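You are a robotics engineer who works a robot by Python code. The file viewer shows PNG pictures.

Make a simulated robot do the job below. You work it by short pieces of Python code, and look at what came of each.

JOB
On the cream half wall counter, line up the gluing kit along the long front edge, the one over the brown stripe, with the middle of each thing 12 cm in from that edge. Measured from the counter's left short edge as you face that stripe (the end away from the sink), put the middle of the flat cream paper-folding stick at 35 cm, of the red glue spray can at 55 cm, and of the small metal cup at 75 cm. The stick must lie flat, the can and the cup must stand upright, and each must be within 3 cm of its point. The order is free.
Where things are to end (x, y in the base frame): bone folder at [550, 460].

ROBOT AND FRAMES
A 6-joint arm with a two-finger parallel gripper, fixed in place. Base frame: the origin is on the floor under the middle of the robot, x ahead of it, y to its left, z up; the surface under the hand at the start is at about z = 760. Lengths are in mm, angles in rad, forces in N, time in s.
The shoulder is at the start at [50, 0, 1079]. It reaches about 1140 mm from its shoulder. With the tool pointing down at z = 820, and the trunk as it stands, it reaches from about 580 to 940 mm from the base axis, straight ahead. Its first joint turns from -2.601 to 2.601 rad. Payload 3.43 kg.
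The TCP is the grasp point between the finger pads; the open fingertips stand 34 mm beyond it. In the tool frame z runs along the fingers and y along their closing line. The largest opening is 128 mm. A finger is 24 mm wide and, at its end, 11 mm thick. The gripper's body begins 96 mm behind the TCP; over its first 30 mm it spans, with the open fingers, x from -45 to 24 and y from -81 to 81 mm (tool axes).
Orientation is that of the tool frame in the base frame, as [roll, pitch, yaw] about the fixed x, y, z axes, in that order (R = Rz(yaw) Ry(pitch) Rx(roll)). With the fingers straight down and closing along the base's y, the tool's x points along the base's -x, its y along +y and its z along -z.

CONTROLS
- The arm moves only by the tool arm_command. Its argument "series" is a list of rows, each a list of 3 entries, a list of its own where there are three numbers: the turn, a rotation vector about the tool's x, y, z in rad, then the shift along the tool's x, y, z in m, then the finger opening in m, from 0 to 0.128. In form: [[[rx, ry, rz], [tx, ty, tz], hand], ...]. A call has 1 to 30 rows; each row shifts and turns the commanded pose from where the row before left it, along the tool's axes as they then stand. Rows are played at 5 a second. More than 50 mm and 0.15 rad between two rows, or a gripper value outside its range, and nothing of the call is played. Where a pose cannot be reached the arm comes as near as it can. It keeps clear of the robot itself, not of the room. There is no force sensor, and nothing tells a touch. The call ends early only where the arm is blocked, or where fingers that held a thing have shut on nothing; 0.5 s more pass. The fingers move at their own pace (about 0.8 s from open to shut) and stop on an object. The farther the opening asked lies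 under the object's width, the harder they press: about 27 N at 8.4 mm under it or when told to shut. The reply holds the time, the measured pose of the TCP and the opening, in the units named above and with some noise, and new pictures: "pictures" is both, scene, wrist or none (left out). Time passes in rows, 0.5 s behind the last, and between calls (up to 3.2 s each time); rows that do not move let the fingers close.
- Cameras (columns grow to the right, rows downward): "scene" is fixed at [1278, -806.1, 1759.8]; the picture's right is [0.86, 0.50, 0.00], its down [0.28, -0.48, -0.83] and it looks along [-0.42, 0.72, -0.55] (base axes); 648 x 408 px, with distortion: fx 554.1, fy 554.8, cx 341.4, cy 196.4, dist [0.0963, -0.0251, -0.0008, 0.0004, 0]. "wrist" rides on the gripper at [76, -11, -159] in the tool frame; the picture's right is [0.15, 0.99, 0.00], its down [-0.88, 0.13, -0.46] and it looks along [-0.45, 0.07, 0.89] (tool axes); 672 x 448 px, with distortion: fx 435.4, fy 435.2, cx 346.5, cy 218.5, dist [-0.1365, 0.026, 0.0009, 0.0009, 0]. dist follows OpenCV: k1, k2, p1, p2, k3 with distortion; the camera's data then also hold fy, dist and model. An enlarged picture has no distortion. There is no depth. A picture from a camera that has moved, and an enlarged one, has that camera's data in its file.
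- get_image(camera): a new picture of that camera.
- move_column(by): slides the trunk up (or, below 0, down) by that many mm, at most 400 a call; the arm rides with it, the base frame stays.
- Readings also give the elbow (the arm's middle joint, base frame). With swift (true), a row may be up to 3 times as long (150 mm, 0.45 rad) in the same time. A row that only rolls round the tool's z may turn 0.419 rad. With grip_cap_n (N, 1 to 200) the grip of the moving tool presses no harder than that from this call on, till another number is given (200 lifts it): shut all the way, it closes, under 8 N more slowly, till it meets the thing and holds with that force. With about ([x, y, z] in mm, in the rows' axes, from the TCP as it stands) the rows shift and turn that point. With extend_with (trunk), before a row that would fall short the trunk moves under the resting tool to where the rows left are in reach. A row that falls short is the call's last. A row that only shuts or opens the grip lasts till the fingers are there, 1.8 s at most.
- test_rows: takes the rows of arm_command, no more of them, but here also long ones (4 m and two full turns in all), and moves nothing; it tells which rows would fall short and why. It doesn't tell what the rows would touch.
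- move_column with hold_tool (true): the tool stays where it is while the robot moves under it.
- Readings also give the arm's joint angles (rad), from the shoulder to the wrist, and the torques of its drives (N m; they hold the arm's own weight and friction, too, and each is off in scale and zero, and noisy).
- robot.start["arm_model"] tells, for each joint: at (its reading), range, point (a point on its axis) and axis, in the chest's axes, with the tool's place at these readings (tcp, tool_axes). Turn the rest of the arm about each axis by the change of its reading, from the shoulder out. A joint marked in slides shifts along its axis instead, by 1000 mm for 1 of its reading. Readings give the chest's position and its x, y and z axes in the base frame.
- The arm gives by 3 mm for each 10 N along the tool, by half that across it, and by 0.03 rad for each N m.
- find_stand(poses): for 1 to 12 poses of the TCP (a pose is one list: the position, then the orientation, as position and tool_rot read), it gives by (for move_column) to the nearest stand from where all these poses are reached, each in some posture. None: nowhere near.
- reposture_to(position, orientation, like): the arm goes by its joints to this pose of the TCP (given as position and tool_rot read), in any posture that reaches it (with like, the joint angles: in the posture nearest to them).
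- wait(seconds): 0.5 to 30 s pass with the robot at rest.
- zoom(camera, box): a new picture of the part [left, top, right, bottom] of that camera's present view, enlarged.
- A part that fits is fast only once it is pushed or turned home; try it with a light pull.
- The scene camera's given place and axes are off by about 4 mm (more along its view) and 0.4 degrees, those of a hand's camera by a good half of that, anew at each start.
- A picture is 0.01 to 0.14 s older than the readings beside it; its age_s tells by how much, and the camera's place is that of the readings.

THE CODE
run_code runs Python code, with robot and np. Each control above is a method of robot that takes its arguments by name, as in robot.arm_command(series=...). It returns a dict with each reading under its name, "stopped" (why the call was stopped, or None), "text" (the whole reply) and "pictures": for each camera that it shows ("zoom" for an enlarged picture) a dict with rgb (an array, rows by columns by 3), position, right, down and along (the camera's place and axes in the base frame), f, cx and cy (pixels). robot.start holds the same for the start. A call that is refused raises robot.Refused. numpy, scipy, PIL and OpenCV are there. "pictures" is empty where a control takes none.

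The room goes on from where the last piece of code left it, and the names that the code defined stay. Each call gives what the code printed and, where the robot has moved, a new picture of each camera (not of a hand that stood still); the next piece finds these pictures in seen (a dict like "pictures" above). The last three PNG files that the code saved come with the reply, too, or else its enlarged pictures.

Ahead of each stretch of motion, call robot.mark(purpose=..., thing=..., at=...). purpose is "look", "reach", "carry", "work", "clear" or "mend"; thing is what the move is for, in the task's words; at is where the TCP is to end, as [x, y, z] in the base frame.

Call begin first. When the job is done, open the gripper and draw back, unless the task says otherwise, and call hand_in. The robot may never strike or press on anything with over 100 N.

Request:
begin()

```text
The code runs in /workdir/runs/start0.
t: 0.0
position: [480.7, 488.7, 1045.7]
tool_rot: [3.141, 0.0, -3.141]
grip_width: 128.1
joint angles: [-0.848, 1.887, 0.0, 0.166, 0.0, -1.888, 0.848]
joint torques: [0.91, 19.75, -3.16, 10.7, 0.19, 0.0, 0.2]
elbow: [416.1, 415.5, 1260.4]
trunk travel left (down, up): [-554.0, 156.0]
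chest position: [-0.3, 0.7, 1079.0]
chest axes: [[1.0, 0.0004, 0.0001], [-0.0004, 1.0, -0.0001], [-0.0001, 0.0001, 1.0]]
at 0 s; pictures: scene, wrist
```

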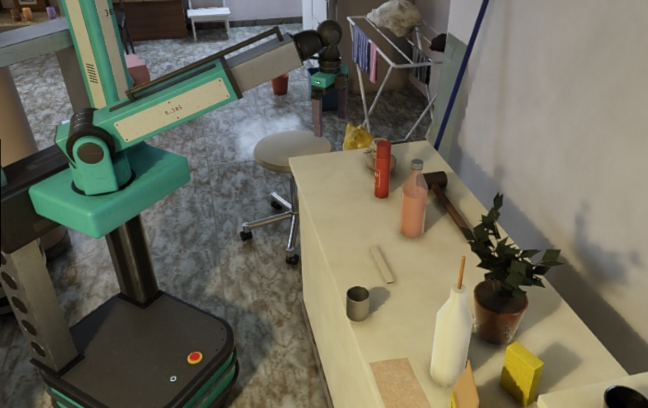

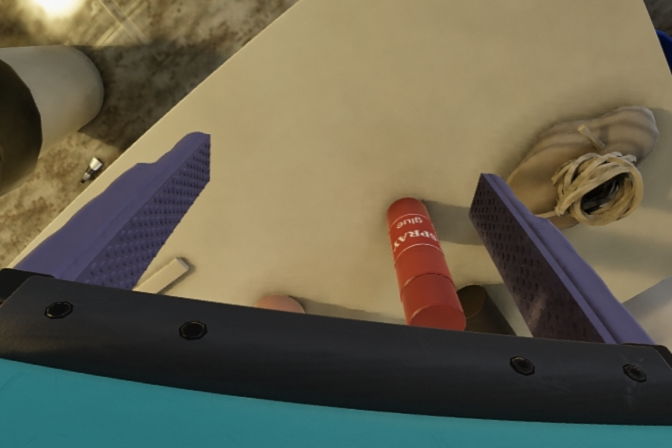

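```python
import json
s=robot.start
for k,v in s.items():
    if k!='pictures': print(k, v)
for c,p in s['pictures'].items():
    print(c,{k:v for k,v in p.items() if k!='rgb'})
from PIL import Image
for c,p in s['pictures'].items():
    Image.fromarray(p['rgb']).resize((p['rgb'].shape[1]*2,p['rgb'].shape[0]*2),Image.LANCZOS).save(c+'0.png')
```

```text
stopped None
text t: 0.0
position: [480.7, 488.7, 1045.7]
tool_rot: [3.141, 0.0, -3.141]
grip_width: 128.1
joint angles: [-0.848, 1.887, 0.0, 0.166, 0.0, -1.888, 0.848]
joint torques: [0.91, 19.75, -3.16, 10.7, 0.19, 0.0, 0.2]
elbow: [416.1, 415.5, 1260.4]
trunk travel left (down, up): [-554.0, 156.0]
chest position: [-0.3, 0.7, 1079.0]
chest axes: [[1.0, 0.0004, 0.0001], [-0.0004, 1.0, -0.0001], [-0.0001, 0.0001, 1.0]]
t 0.0
position [480.7, 488.7, 1045.7]
tool_rot [3.141, 0.0, -3.141]
grip_width 128.1
joint angles [-0.848, 1.887, 0.0, 0.166, 0.0, -1.888, 0.848]
joint torques [0.91, 19.75, -3.16, 10.7, 0.19, 0.0, 0.2]
elbow [416.1, 415.5, 1260.4]
trunk travel left (down, up) [-554.0, 156.0]
chest position [-0.3, 0.7, 1079.0]
chest axes [[1.0, 0.0004, 0.0001], [-0.0004, 1.0, -0.0001], [-0.0001, 0.0001, 1.0]]
arm_model {'at': [-0.84823, 1.88757, 0.0, 0.16493, 0.0, -1.88757, 0.84788], 'range': [[-2.56563, 2.56563], [0.66323, 2.40855], [0.0, 0.0], [0.0, 0.38397], [-2.86234, 2.86234], [-2.00713, 2.00713], [-3.00197, 3.00197]], 'point': [[50.1, 0.0, -129.9], [50.1, -0.1, 0.1], [301.5, 285.0, 124.7], [417.8, 416.9, 182.3], [417.8, 416.9, 182.3], [480.6, 488.1, 213.5], [480.6, 488.1, 148.5]], 'axis': [[-0.0001, 0.0001, -1.0], [0.7501, -0.6614, -0.0001], [0.0, 0.0, 0.0], [0.6285, 0.7127, 0.3115], [0.6285, 0.7127, 0.3115], [0.75, -0.6614, -0.0001], [-0.0001, 0.0, -1.0]], 'slides': [False, False, False, True, False, False, False],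 'tcp': [480.6, 488.1, -32.5], 'tool_axes': [[-1.0, -0.0002, 0.0001], [-0.0002, 1.0, 0.0], [-0.0001, 0.0, -1.0]]}
scene {'position': array([1278. , -806.1, 1759.8]), 'right': array([0.8632, 0.5048, 0.    ]), 'down': array([ 0.2793, -0.4776, -0.833 ]), 'along': array([-0.4205,  0.719 , -0.5533]), 'f': 554.1, 'cx': 341.4, 'cy': 196.4, 'fy': 554.8, 'dist': array([ 0.0963, -0.0251, -0.0008,  0.0004,  0.    ]), 'model': 'radial', 'age_s': 0.041}
wrist {'position': array([ 403.7,  477.5, 1204.3]), 'right': array([-1.485e-01,  9.889e-01,  7.000e-04]), 'down': array([0.8804, 0.1318, 0.4555]), 'along': array([ 0.4503,  0.0683, -0.8903]), 'f': 435.4, 'cx': 346.5, 'cy': 218.5, 'fy': 435.2, 'dist': array([-0.1365,  0.026 ,  0.0009,  0.0009,  0.    ]), 'model': 'radial', 'age_s': 0.035}
at 0 s; pictures: scene0.png, wrist0.png
```

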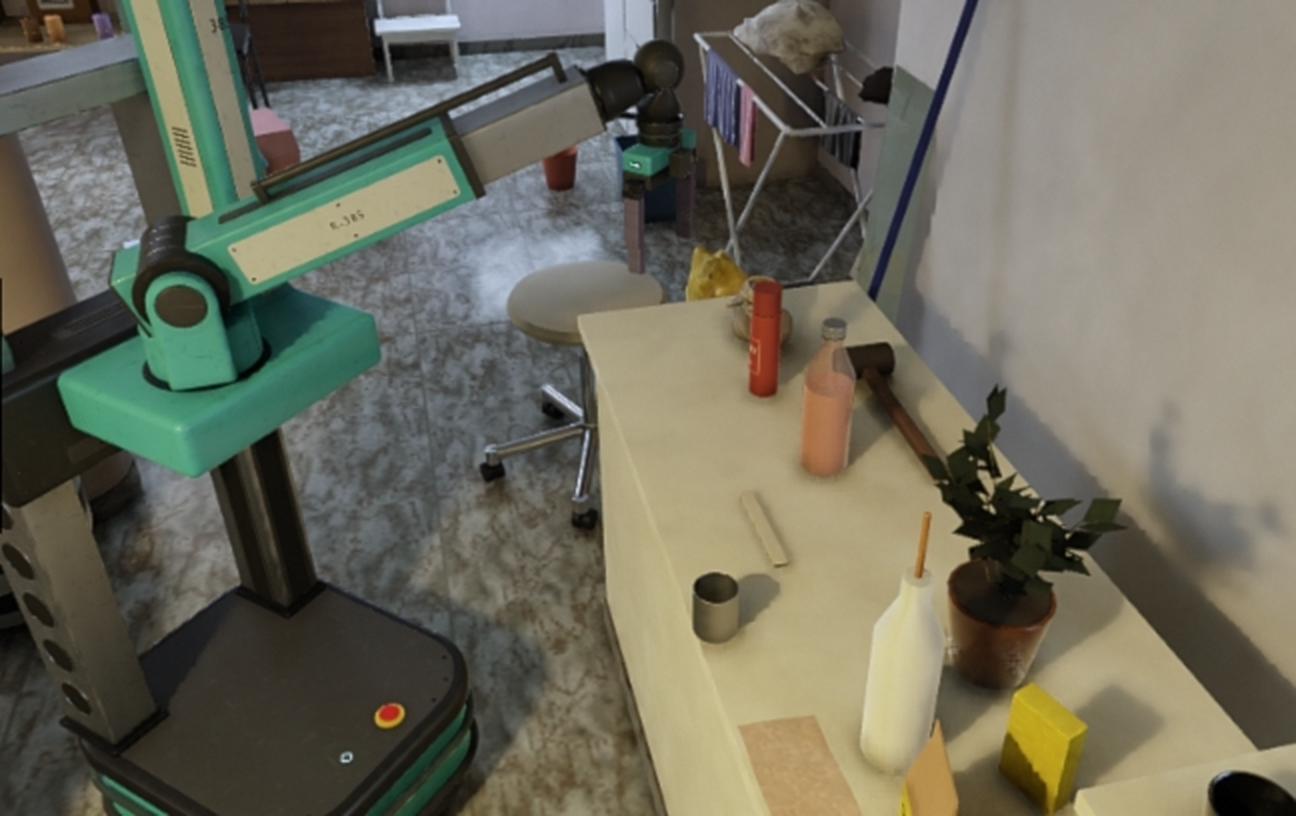

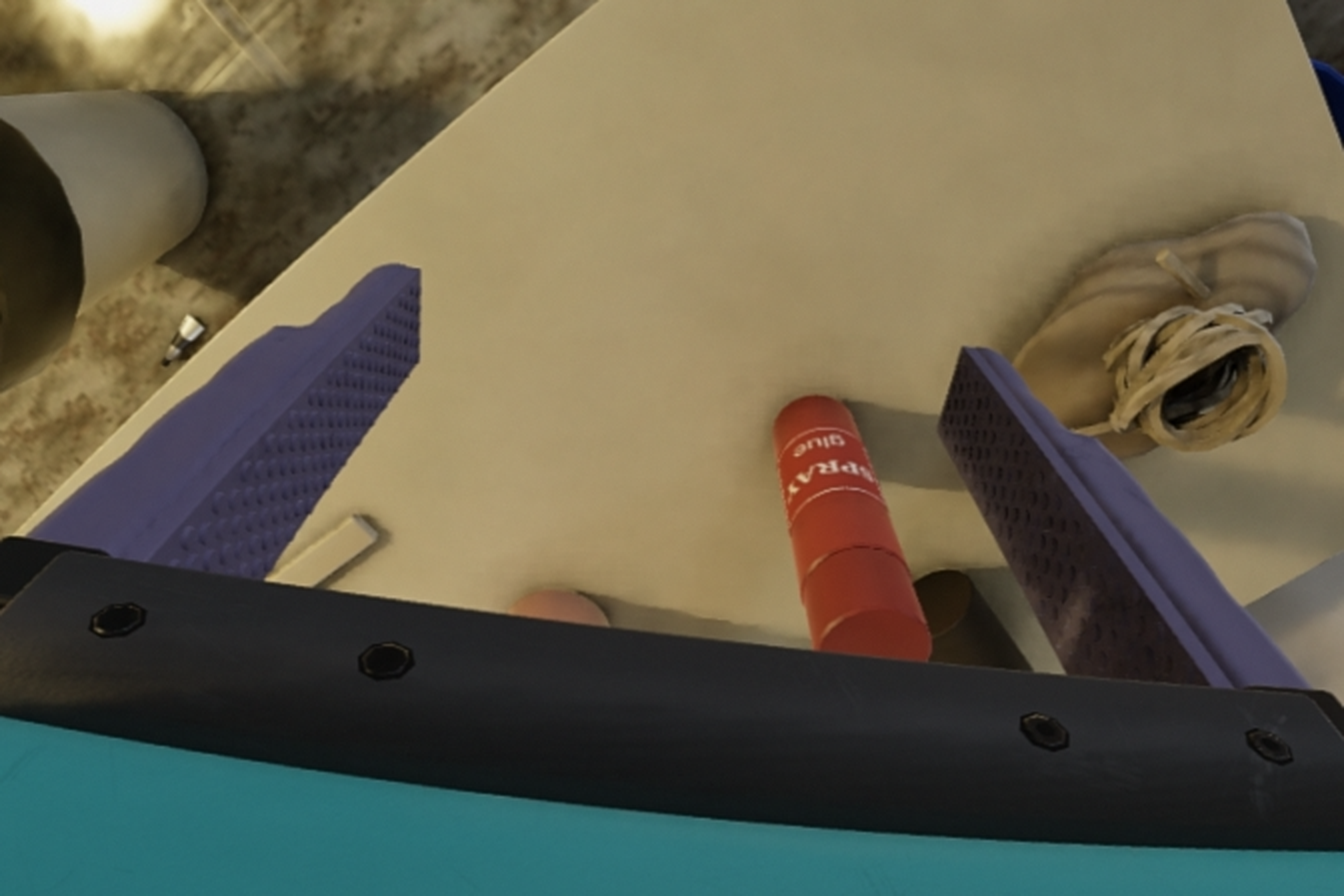

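```python
import cv2
from scipy.spatial.transform import Rotation as Rot
def Kof(p): return np.array([[p['f'],0,p['cx']],[0,p.get('fy',p['f']),p['cy']],[0,0,1.]])
def Dof(p): 
    d=p.get('dist',None)
    return np.zeros(5) if d is None else np.array(d,float)
def ray(p,u,v):
    n=cv2.undistortPointsIter(np.array([[[u,v]]],float),Kof(p),Dof(p),None,None,(3,100,1e-9))[0,0]
    d=n[0]*np.array(p['right'])+n[1]*np.array(p['down'])+np.array(p['along'])
    return np.array(p['position'],float),d/np.linalg.norm(d)
def onz(p,u,v,z=760):
    o,d=ray(p,u,v); return o+d*(z-o[2])/d[2]
def proj(p,P):
    P=np.atleast_2d(np.array(P,float))-np.array(p['position'])
    C=P@np.array([p['right'],p['down'],p['along']]).T
    return cv2.projectPoints(C.reshape(-1,1,3),np.zeros(3),np.zeros(3),Kof(p),Dof(p))[0].reshape(-1,2)
def tri(rs):
    A=np.zeros((3,3));b=np.zeros(3)
    for o,d in rs:
        M=np.eye(3)-np.outer(d,d);A+=M;b+=M@o
    x=np.linalg.solve(A,b)
    return x,[np.linalg.norm(np.cross(x-o,d)) for o,d in rs]
np.set_printoptions(precision=3,suppress=True)
S0=s['pictures']['scene'];W0=s['pictures']['wrist']
Z={}
for n,b in dict(a=[280,120,450,250],b=[325,225,445,335],c=[280,240,648,408]).items():
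    r=robot.zoom(camera='scene',box=b); Z[n]=r['pictures']['zoom']
    print(n,Z[n]['rgb'].shape,{k:v for k,v in Z[n].items() if k!='rgb'})
    Image.fromarray(Z[n]['rgb']).save(f'z{n}.png')
```

```text
a (411, 648, 3) {'position': array([1278. , -806.1, 1759.8]), 'right': array([0.863, 0.505, 0.   ]), 'down': array([ 0.279, -0.478, -0.833]), 'along': array([-0.42 ,  0.719, -0.553]), 'f': 1755.4, 'cx': 249.8, 'cy': 241.1, 'age_s': 0.041}
b (411, 648, 3) {'position': array([1278. , -806.1, 1759.8]), 'right': array([0.863, 0.505, 0.   ]), 'down': array([ 0.279, -0.478, -0.833]), 'along': array([-0.42 ,  0.719, -0.553]), 'f': 2083.2, 'cx': 160.6, 'cy': -107.3, 'age_s': 0.041}
c (411, 648, 3) {'position': array([1278. , -806.1, 1759.8]), 'right': array([0.863, 0.505, 0.   ]), 'down': array([ 0.279, -0.478, -0.833]), 'along': array([-0.42 ,  0.719, -0.553]), 'f': 997.8, 'cx': 110.3, 'cy': 32.8, 'age_s': 0.041}
at 0 s; pictures: za.png, zb.png, zc.png
```

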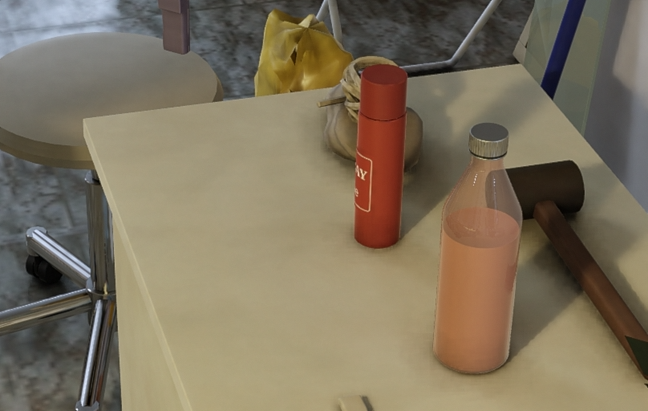

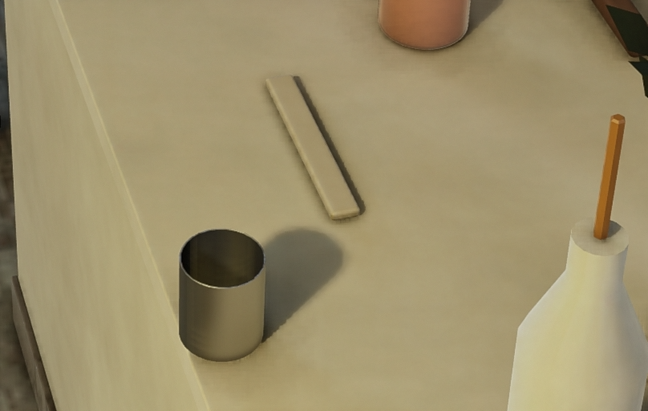

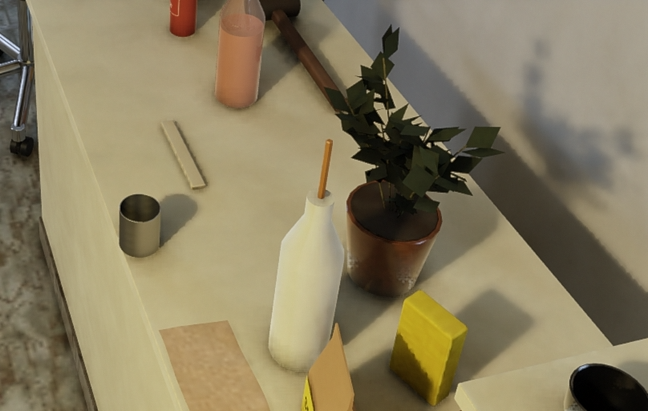

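```python
for n,pts in dict(a=dict(FL=(84,118.5),BL=(521,64),fe=(190,405),be=(647,210),canbase_front=(378,248),botfront=(470,374),cantop=(384,73)),
   b=dict(fe1=(62,5),fe2=(208,400),st1=(266,77),st2=(292,74),st3=(332,213),st4=(359,208),cupfront=(222,361),cuprim=(222.5,258))).items():
    for k,(u,v) in pts.items(): print(n,k,onz(Z[n],u,v))
print('wrist')
for k,(u,v) in dict(fe1=(299,0),fe2=(10,266),fe3=(150,128),le1=(644,0),le2=(671,71),st=(178,258),st2=(188,268),canbase=(406,198)).items(): print(k,onz(W0,u,v))
for n,b in dict(d=[360,130,410,205],e=[335,275,385,330],f=[360,238,410,290]).items():
    r=robot.zoom(camera='scene',box=b); Z[n]=r['pictures']['zoom']
    print(n,Z[n]['rgb'].shape,{k:v for k,v in Z[n].items() if k in('f','cx','cy')})
    Image.fromarray(Z[n]['rgb']).resize((1296,822),Image.LANCZOS).save(f'z{n}.png')
```

```text
a FL [224.86  616.855 760.   ]
a BL [606.186 994.618 760.   ]
a fe [606.539 235.103 760.   ]
a be [850.766 756.482 760.   ]
a canbase_front [637.852 548.325 760.   ]
a botfront [805.853 404.244 760.   ]
a cantop [473.029 890.025 760.   ]
b fe1 [532.084 312.626 760.   ]
b fe2 [837.906   5.983 760.   ]
b st1 [716.519 313.76  760.   ]
b st2 [732.012 327.071 760.   ]
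b st3 [828.214 202.099 760.   ]
b st4 [842.369 216.381 760.   ]
b cupfront [829.411  39.735 760.   ]
b cuprim [783.548 123.478 760.   ]
wrist
fe1 [406.638 433.027 760.   ]
fe2 [765.2    77.052 760.   ]
fe3 [551.848 287.368 760.   ]
le1 [343.733 766.671 760.   ]
le2 [403.132 825.635 760.   ]
st [713.069 314.564 760.   ]
st2 [725.966 326.822 760.   ]
canbase [592.952 573.773 760.   ]
d (411, 648, 3) {'f': 3041.6, 'cx': 84.8, 'cy': 363.3}
e (411, 648, 3) {'f': 4175.9, 'cx': 184.0, 'cy': -590.4}
f (411, 648, 3) {'f': 4394.0, 'cx': -21.1, 'cy': -328.8}
at 0 s; pictures: zd.png, ze.png, zf.png
```

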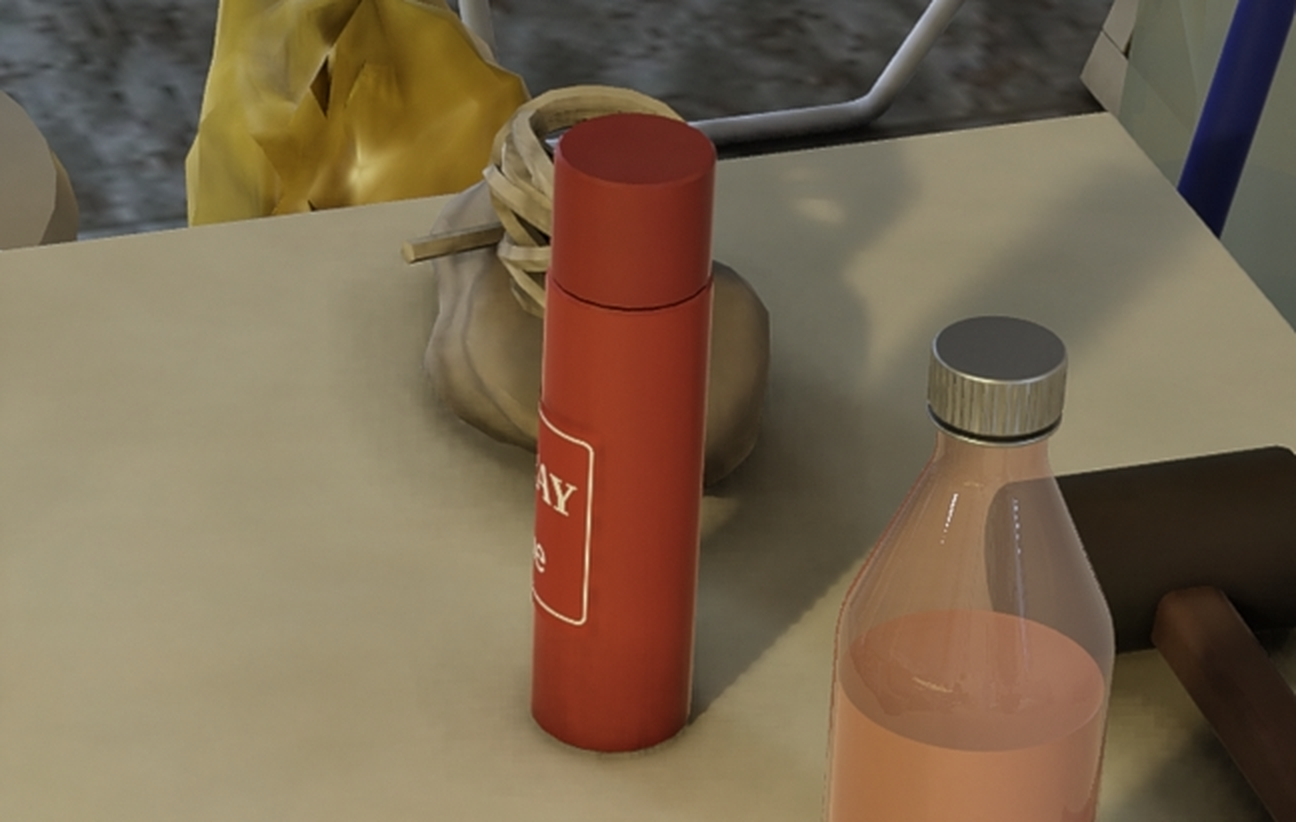

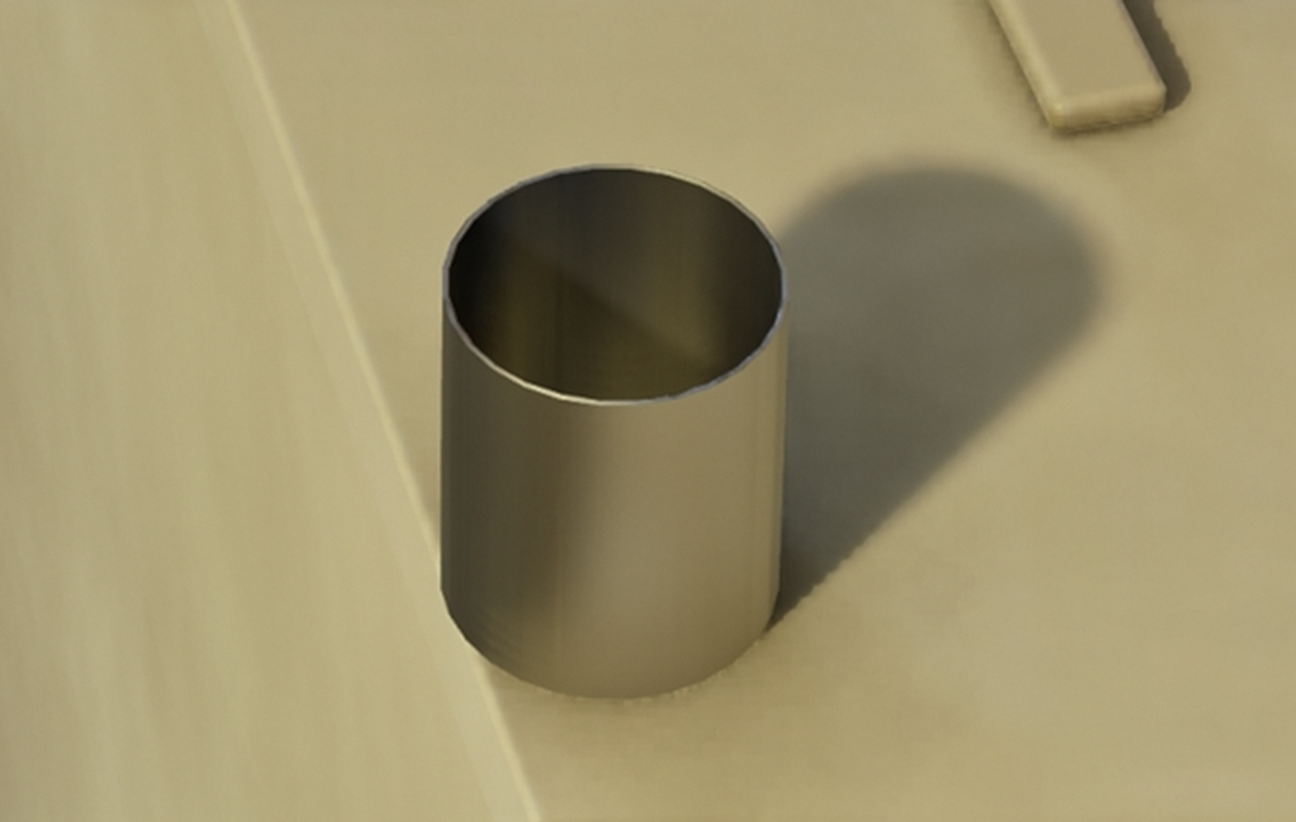

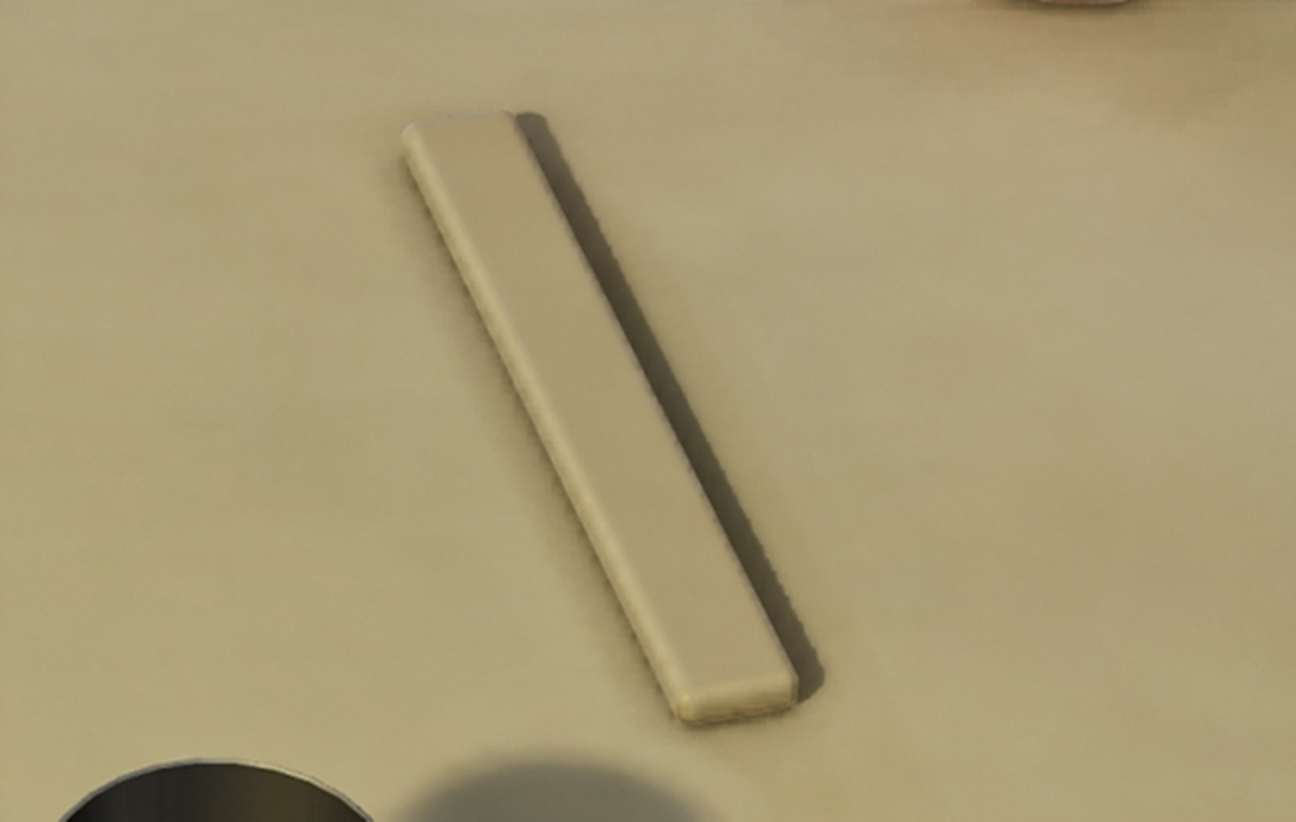

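```python
for n,b in dict(wa=[560,0,672,100],wb=[120,235,220,305],wc=[350,185,500,340]).items():
    r=robot.zoom(camera='wrist',box=b); Z[n]=r['pictures']['zoom']
    print(n,Z[n]['rgb'].shape,{k:v for k,v in Z[n].items() if k!='rgb'})
    h,w=Z[n]['rgb'].shape[:2]
    Image.fromarray(Z[n]['rgb']).resize((2*w,2*h),Image.LANCZOS).save(f'z{n}.png')
```

```text
wa (448, 672, 3) {'position': array([ 403.7,  477.5, 1204.3]), 'right': array([-0.148,  0.989,  0.001]), 'down': array([0.88 , 0.132, 0.456]), 'along': array([ 0.45 ,  0.068, -0.89 ]), 'f': 1589.6, 'cx': -739.9, 'cy': 900.8, 'age_s': 0.035}
wb (448, 672, 3) {'position': array([ 403.7,  477.5, 1204.3]), 'right': array([-0.148,  0.989,  0.001]), 'down': array([0.88 , 0.132, 0.456]), 'along': array([ 0.45 ,  0.068, -0.89 ]), 'f': 2648.7, 'cx': 1446.7, 'cy': -101.7, 'age_s': 0.035}
wc (448, 672, 3) {'position': array([ 403.7,  477.5, 1204.3]), 'right': array([-0.148,  0.989,  0.001]), 'down': array([0.88 , 0.132, 0.456]), 'along': array([ 0.45 ,  0.068, -0.89 ]), 'f': 1227.1, 'cx': 108.9, 'cy': 96.2, 'age_s': 0.035}
at 0 s; pictures: zwa.png, zwb.png, zwc.png
```

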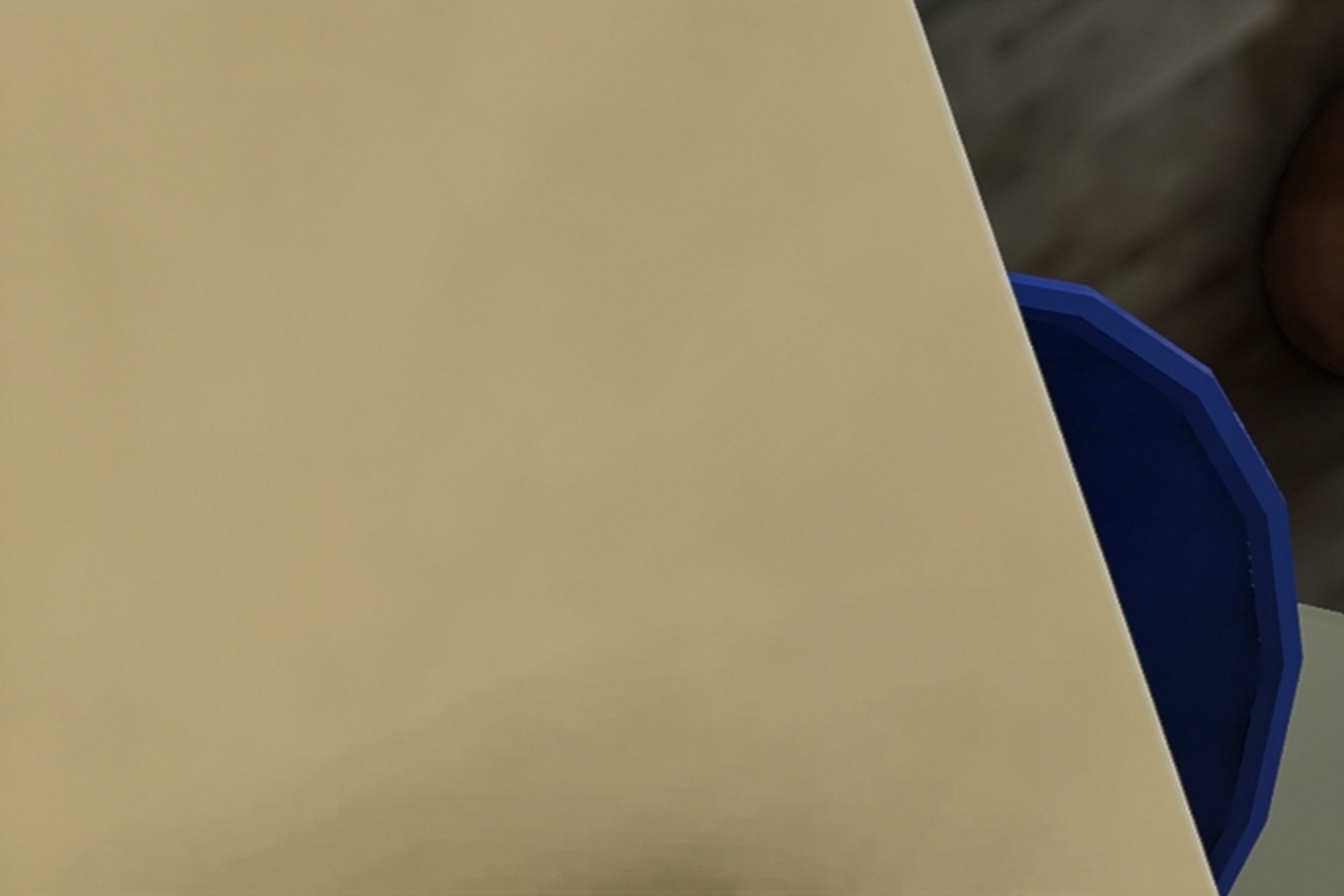

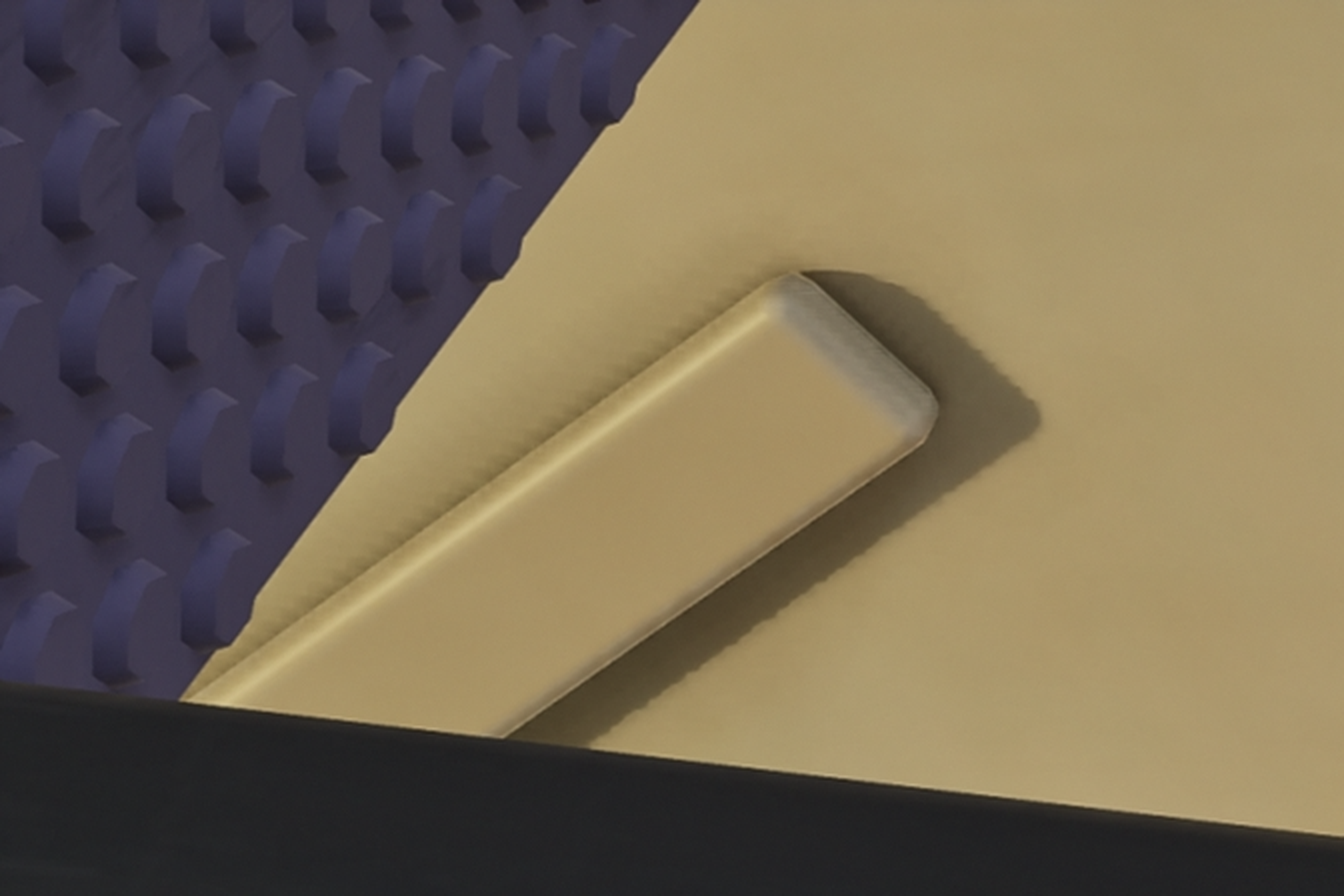

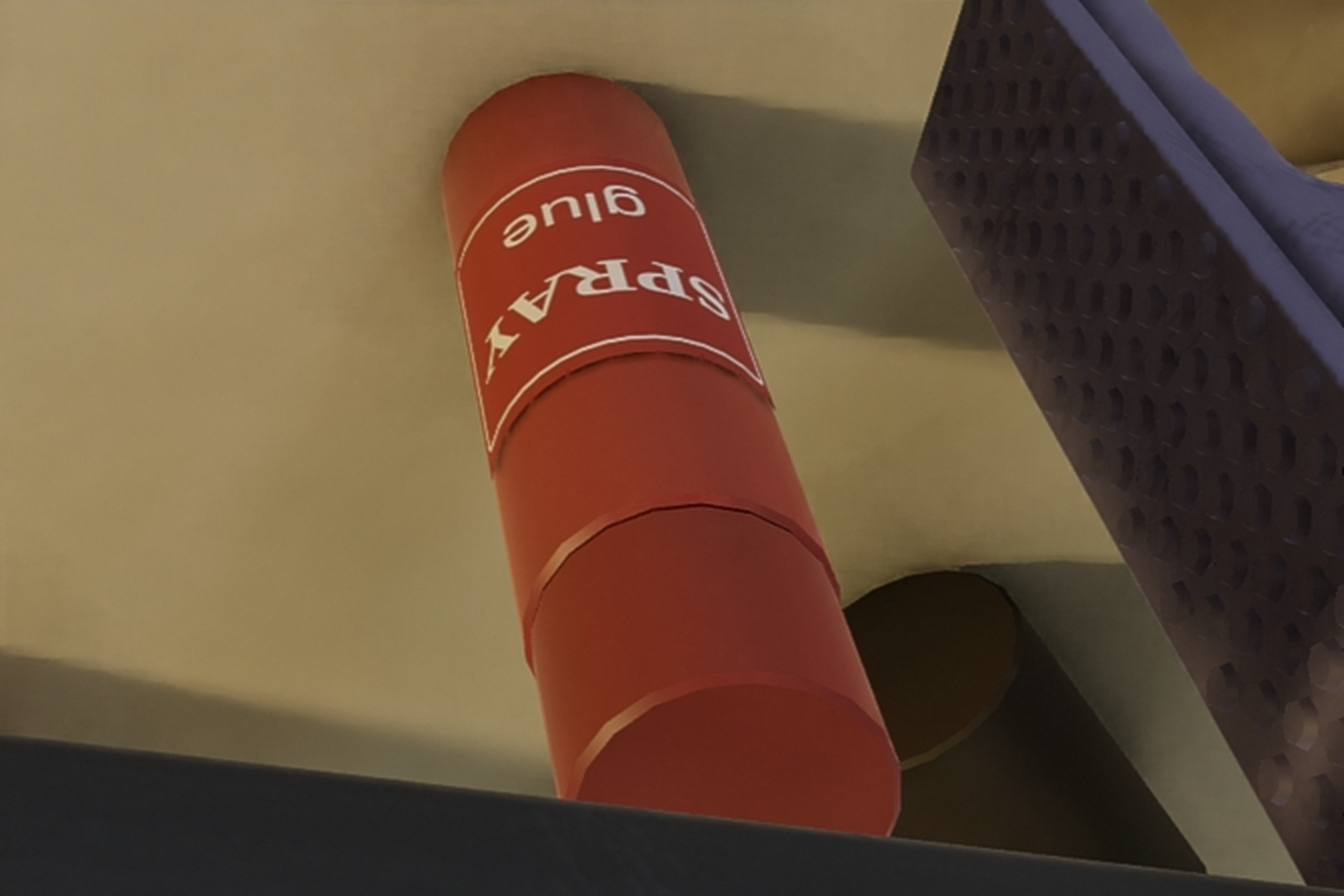

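```python
def zoom(n,cam,b,show=True,marks=None):
    r=robot.zoom(camera=cam,box=b); Z[n]=r['pictures']['zoom']
    if show: save(n,marks)
    return r
def save(n,marks=None,p=None):
    p=Z[n] if p is None else p
    h,w=p['rgb'].shape[:2]
    im=np.array(Image.fromarray(p['rgb']).resize((2*w,2*h),Image.LANCZOS))
    if marks is not None:
        for u,v in proj(p,marks):
            if abs(u)<5000 and abs(v)<5000: cv2.circle(im,(int(round(2*u+.5)),int(round(2*v+.5))),2,(0,255,0),-1)
    Image.fromarray(im).save(f'z{n}.png')
P0=np.array(s['position']);R0=Rot.from_euler('xyz',s['tool_rot']).as_matrix()
tips=[P0+R0@np.array([x,y,34]) for x in(-12,12) for y in(-75,-64,64,75)]
r=zoom('g','scene',[300,85,365,145],marks=tips)
print(r['text'])
zoom('h','scene',[275,140,335,200])
zoom('i','scene',[285,280,385,408]);
```

```text
6.90 times; it has an f, cx and cy of its own
at 0 s; pictures: zg.png, zh.png, zi.png
```

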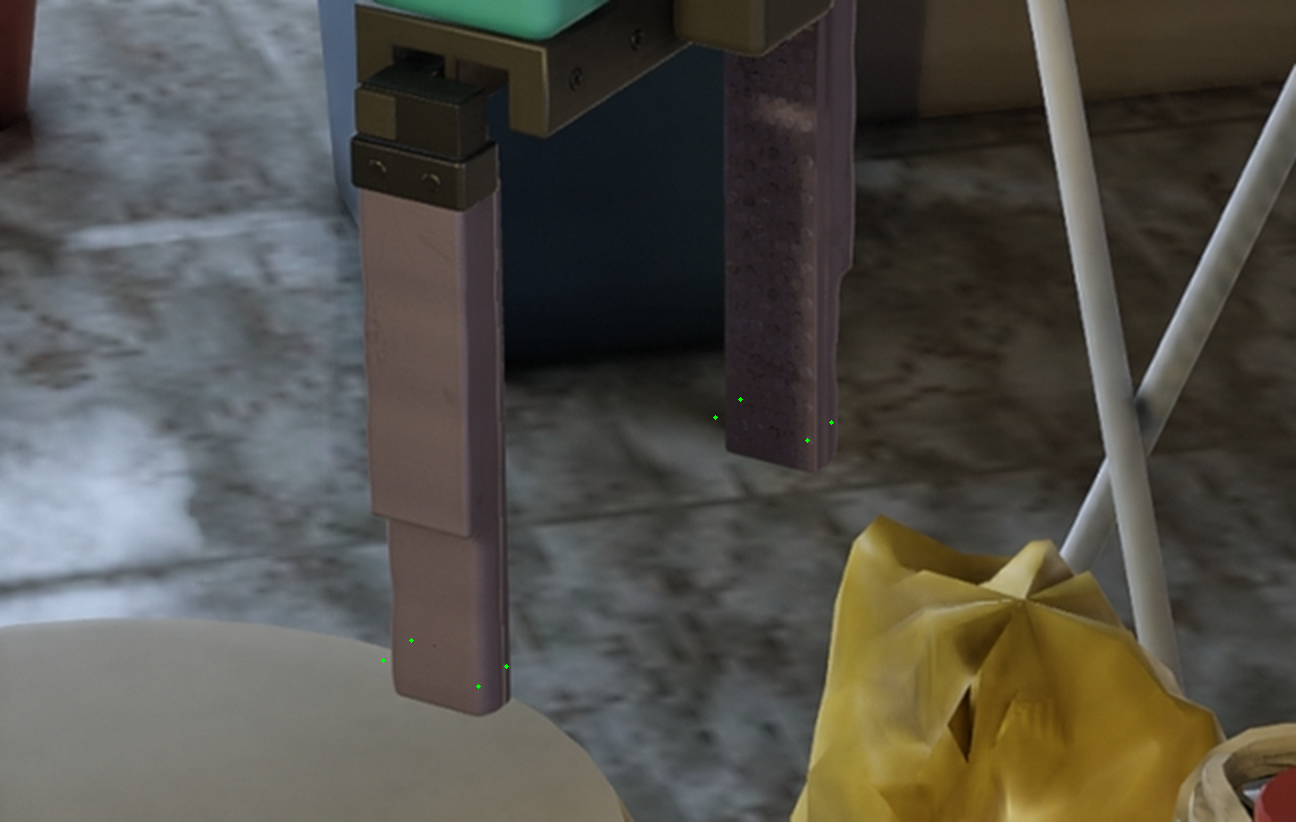

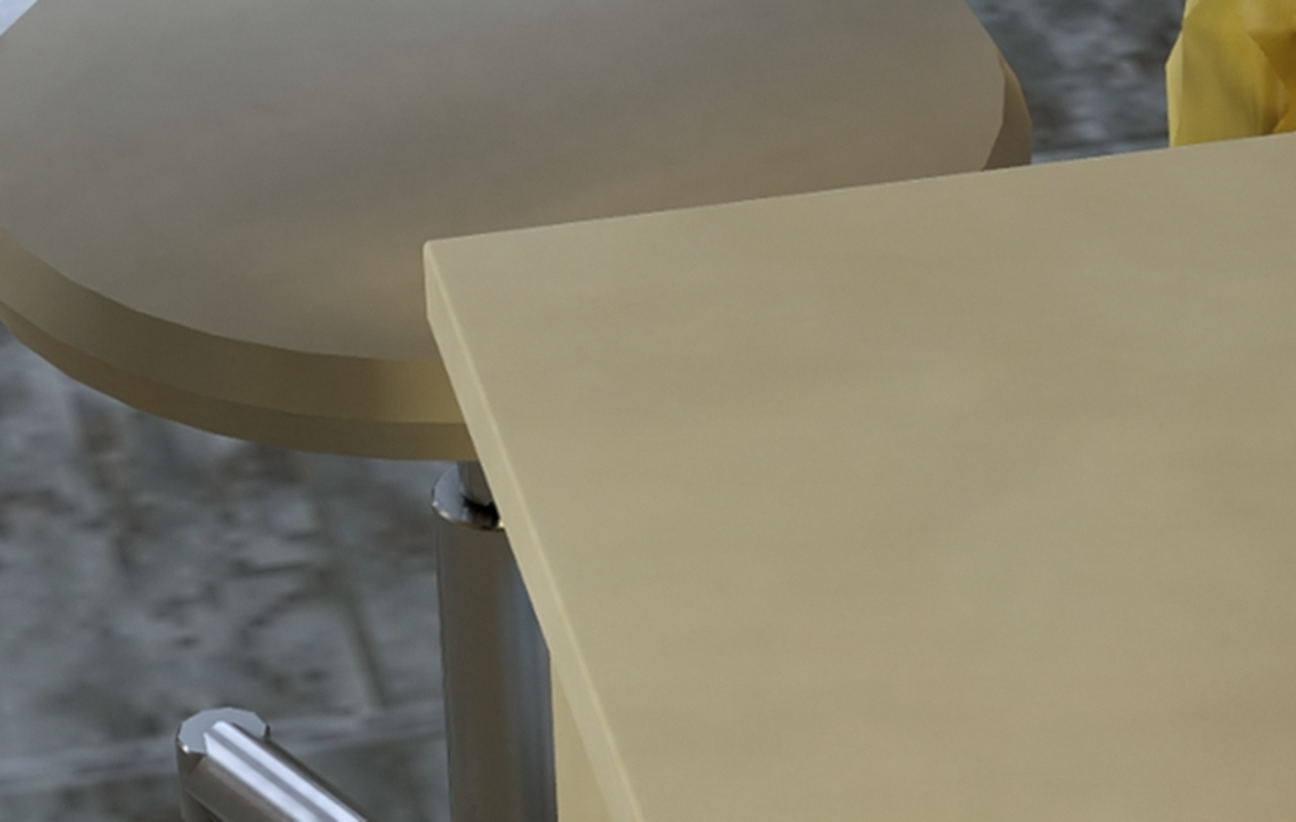

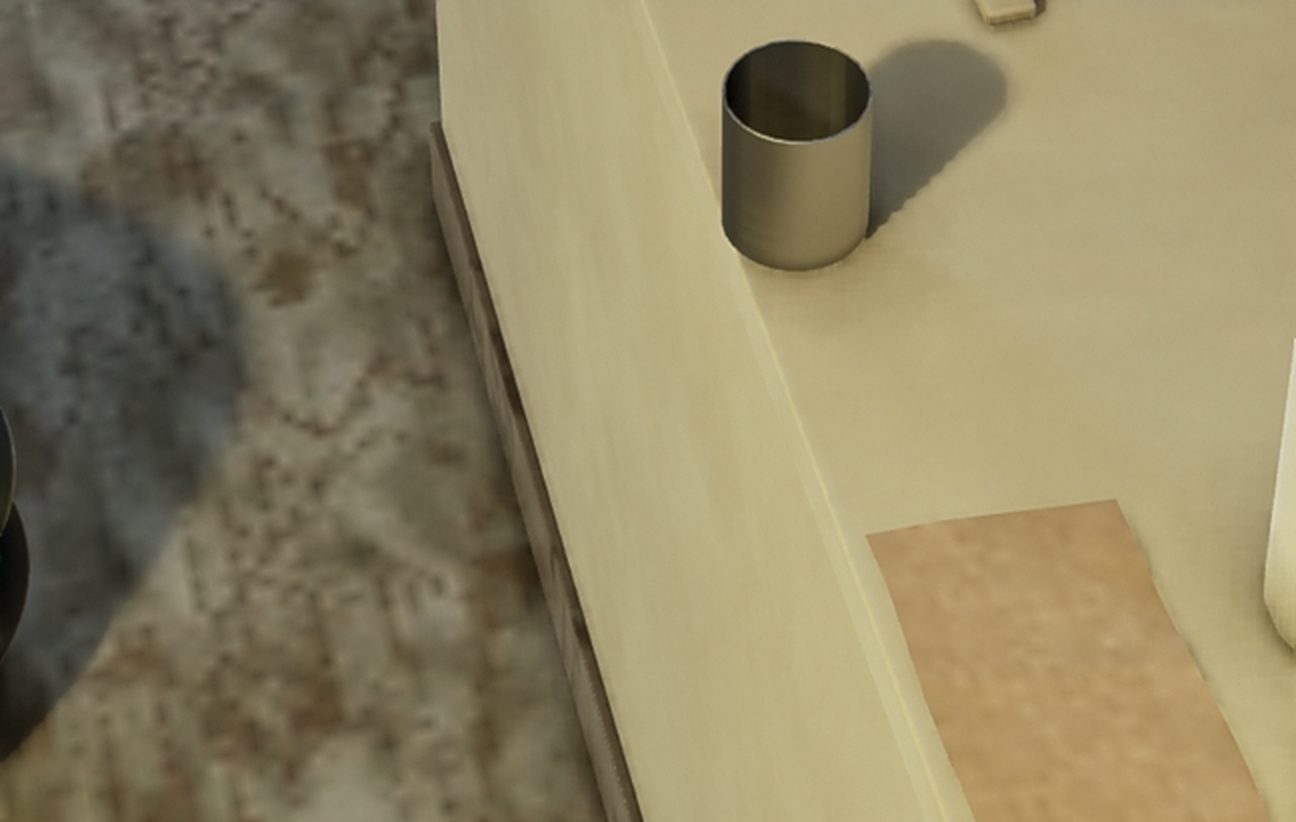

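```python
from scipy.optimize import least_squares
def corr(p,c):
    A=np.array([p['right'],p['down'],p['along']],float).T
    U,_,Vt=np.linalg.svd(A);A=U@Vt
    q=dict(p);q['position']=np.array(p['position'])+A@c[:3]
    B=A@Rot.from_rotvec(c[3:6]).as_matrix()
    q['right'],q['down'],q['along']=B.T
    return q
def isscene(p): return abs(p['position'][0]-1278)<1
PR=dict(cs=(np.zeros(6),[4,4,7,.005,.005,.005]),cw=(np.zeros(6),[2.3,2.3,3.5,.003,.003,.003]),
 tz=([760.],[6]),edge=([-np.pi/4,215,628],[.1,100,100]),
 can=([620,570,24,190,150,23],[50,50,10,50,50,10]),cup=([812,65,28,70],[50,50,10,30]),
 st=([778,265,-np.pi/4,160,22,7],[50,50,.3,30,10,2]),bot=([790,440,36,230,18],[50,50,20,60,10]))
def circ(x,y,z,r):
    t=np.linspace(0,2*np.pi,73);return np.c_[x+r*np.cos(t),y+r*np.sin(t),np.full_like(t,z)]
def sil(p,x,y,r,z0,z1,sg):
    d=np.array([x,y])-p['position'][:2];D=np.linalg.norm(d);d/=D;n=np.array([-d[1],d[0]])
    q=np.array([x,y])-d*r*r/D+sg*n*r*np.sqrt(1-(r/D)**2)
    return np.array([[*q,z0],[*q,z1]])
def stp(v,a,b,z,key='st'):
    x,y,th=v[key][:3];L,W,T=v['st'][3:];e=np.array([np.cos(th),np.sin(th)]);n=np.array([-e[1],e[0]])
    return np.array([*(np.array([x,y])+a*e+b*n),v['tz'][0]+z])
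def stick_hull(v,p,key='st',rr=2.2):
    L,W,T=v['st'][3:]
    sp=np.array([[np.cos(a)*np.cos(b),np.sin(a)*np.cos(b),np.sin(b)] for a in np.arange(0,6.28,np.pi/4) for b in np.linspace(-np.pi/2,np.pi/2,7)])*rr
    pts=np.vstack([stp(v,a*(L/2-rr),b*(W/2-rr),z,key)+sp for a in(-1,1) for b in(-1,1) for z in(rr,T-rr)])
    uv=proj(p,pts);i=cv2.convexHull(uv.astype(np.float32),returnPoints=False)[:,0]
    return pts[np.r_[i,i[0]]]
def curve(v,p,name):
    z=v['tz'][0];th,x0,y0=v['edge'];e=np.array([np.cos(th),np.sin(th),0]);n=np.array([-e[1],e[0],0]);c=np.array([x0,y0,z-.5])
    if name=='front': return np.array([c+e*t for t in np.linspace(-20,1150,40)])
    if name=='left': return np.array([c+n*t for t in np.linspace(-20,600,30)])
    o,w=name.split('_')
    if o.startswith('st'): return stick_hull(v,p,o)
    x,y=v[o][:2]; dims=v[o[:3]]; r,H=dims[2:4]
    if w=='base': return circ(x,y,z,r)
    if w=='top': return circ(x,y,z+H,dims[-1] if o[:3]!='cup' else r)
    if w=='sh': return circ(x,y,z+dims[4],dims[5])
    if w in'LR': return sil(p,x,y,r,z,z+H,1 if w=='L' else -1)
def dist2(uv,pts):
    a=uv[:-1];b=uv[1:];ab=b-a;out=[]
    l=(ab*ab).sum(1)+1e-12
    for q in pts:
        t=np.clip(((q-a)*ab).sum(1)/l,0,1);d=q-(a+t[:,None]*ab);n=np.linalg.norm(d,axis=1);i=n.argmin()
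        out.append(n[i]*np.sign(ab[i,0]*d[i,1]-ab[i,1]*d[i,0]))
    return np.array(out)
Z['W0']=W0;Z['S0']=S0
OBS=[]
def ob(n,name,pts,sc=2): OBS.append((n,name,(np.array(pts,float)-(sc-1)/2)/sc))
ob('h','left',[(440,239),(900,179),(1280,133)]);ob('d','left',[(20,249),(400,199),(1090,113)])
ob('h','front',[(430,255),(638,812)]);ob('e','front',[(232,8),(537,812)]);ob('i','front',[(940,812)])
ob('wa','left',[(916,4),(1008,270),(1218,890)]);ob('W0','front',[(596,2),(440,132),(300,256),(60,484)])
ob('d','can_base',[(560,741),(610,751),(660,743)]);ob('d','can_L',[(533,690),(546,310)]);ob('d','can_R',[(692,690),(712,310)])
ob('d','can_top',[(636,113),(555,150),(717,152),(636,185)]);ob('d','can_sh',[(632,310)])
ob('wc','can_base',[(470,112),(525,78),(570,72),(615,82),(652,110)]);ob('wc','can_R',[(443,190),(521,630)]);ob('wc','can_L',[(680,160),(828,555)])
ob('wc','can_top',[(620,714),(745,674),(850,700),(900,790)]);ob('wc','can_sh',[(700,505),(580,551),(790,530)])
ob('e','cup_top',[(615,164),(443,285),(788,285),(615,405)]);ob('e','cup_base',[(510,675),(612,697),(715,672)]);ob('e','cup_L',[(441,560)]);ob('e','cup_R',[(781,570)])
ob('f','st_o',[(460,115),(415,187),(665,692),(735,720),(798,695),(525,133),(780,649)])
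ob('wb','st_o',[(200,683),(740,303),(830,296),(910,374),(900,458),(530,720)])
ob('a','bot_base',[(470,374)],1);ob('a','bot_L',[(434,340),(442,240)],1);ob('a','bot_R',[(511,340),(521,240)],1);ob('d','bot_top',[(1000,316),(931,350),(1068,350),(1000,383)])
PTS=[('g',P0+R0@np.array([12,64,34]),(726,451)),('g',P0+R0@np.array([-12,64,34]),(817,472)),('g',P0+R0@np.array([-12,-64,34]),(511,698))]
def unpack(x):
    v={};i=0
    for k,(m,sd) in PR.items(): v[k]=np.array(m,float)+x[i:i+len(m)]*np.array(sd);i+=len(m)
    return v
def cam(n,v=None):
    v=V if v is None else v
    p=Z[n] if isinstance(n,str) else n
    return corr(p,v['cs'] if isscene(p) else v['cw'])
def res(x,verbose=False):
    v=unpack(x);out=[x];C={}
    for n,name,pts in OBS:
        if n not in C: C[n]=cam(n,v)
        p=C[n];cu=curve(v,p,name)
        dep=(cu-p['position'])@p['along'];cu=cu[dep>30]
        if 'dist' in p:
            q=(cu-p['position']);cu=cu[(q@p['along'])/np.linalg.norm(q,axis=1)>.6]
        d=dist2(proj(p,cu),pts)/p['f']
        sg=0.0003 if isscene(Z[n]) else 0.0015
        if verbose: print(n,name,(d*np.mean(dep[dep>30])).round(1))
        out.append(d/sg)
    for n,P,uv in PTS:
        p=cam(n,v);d=(proj(p,P)[0]-(np.array(uv)-.5)/2)/p['f']
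        if verbose: print(n,(d*np.linalg.norm(P-p['position'])).round(1))
        out.append(d/(0.0007 if isscene(Z[n]) else .004))
    return np.concatenate(out)
def fit(verbose=True):
    global V
    N=sum(len(m) for m,_ in PR.values())
    r=least_squares(res,np.zeros(N),diff_step=None,x_scale=1.,jac='3-point',max_nfev=40)
    V=unpack(r.x);sd=np.sqrt(np.diag(np.linalg.inv(r.jac.T@r.jac)));i=0
    if verbose: res(r.x,True)
    for k,(m,s_) in PR.items(): print(k,V[k].round(4),'+-',(sd[i:i+len(m)]*s_).round(4));i+=len(m)
    print('cost',r.cost)
fit()
def goal(u,w=120):
    th,x0,y0=V['edge'];e=np.array([np.cos(th),np.sin(th)]);n=np.array([-e[1],e[0]]);return np.array([x0,y0])+u*e+w*n
print([goal(u) for u in(350,550,750)])
save('W0',marks=tips,p=cam('W0'))
```

```text
h left [-0.2 -0.6  0.1]
d left [ 0.4 -0.2  0.5]
h front [ 0.4 -0.1]
e front [ 0.  -1.3]
i front [0.7]
wa left [ 0.  -0.1  0.1]
W0 front [-0.1  0.1  0.1  0.8]
d can_base [ 0.3 -0.2 -0.2]
d can_L [ 0.1 -0.1]
d can_R [0.3 0.2]
d can_top [-0.2  0.3  0.3 -0.6]
d can_sh [0.4]
wc can_base [-0.  -0.2 -0.3 -0.2 -0.3]
wc can_R [-1.3  0.1]
wc can_L [-0.3  0. ]
wc can_top [ 0.3 -0.   0.2 -0.3]
wc can_sh [-0.1 -0.6  0.2]
e cup_top [-0.  -0.1 -0.1 -0. ]
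e cup_base [ 0.3 -0.2 -0.2]
e cup_L [-0.]
e cup_R [0.3]
f st_o [-0.  -0.7  0.5 -0.   0.1 -0.1  0.4]
wb st_o [-0.2  0.6 -0.1  0.2 -0.5 -0.7]
a bot_base [-0.]
a bot_L [-0.2  0.8]
a bot_R [0.2 0.3]
d bot_top [ 0.1  0.5 -0.5 -0.2]
g [-0.4 -0.3]
g [-0.2  0.1]
g [0.9 0.1]
cs [ 0.352  0.813  1.061  0.005 -0.002  0.002] +- [2.951 2.336 6.463 0.001 0.002 0.002]
cw [ 0.693  1.444  0.31  -0.001  0.001  0.   ] +- [1.994 1.526 1.306 0.002 0.002 0.002]
tz [758.874] +- [1.907]
edge [ -0.786 209.514 633.013] +- [0.002 2.1   2.4  ]
can [617.133 581.029  23.694 189.136 150.158  22.658] +- [1.247 2.068 0.215 0.948 0.895 0.276]
cup [808.628  70.627  27.895  65.018] +- [1.765 2.254 0.222 0.625]
st [776.199 265.754  -0.788 161.446  21.714   6.865] +- [1.562 1.997 0.004 1.33  0.483 0.911]
bot [784.904 447.226  35.584 238.156  17.195] +- [1.514 2.191 0.289 1.193 0.307]
cost 21.094883010988887
[array([541.688, 470.04 ]), array([682.965, 328.474]), array([824.242, 186.908])]
at 0 s; pictures: zW0.png
```

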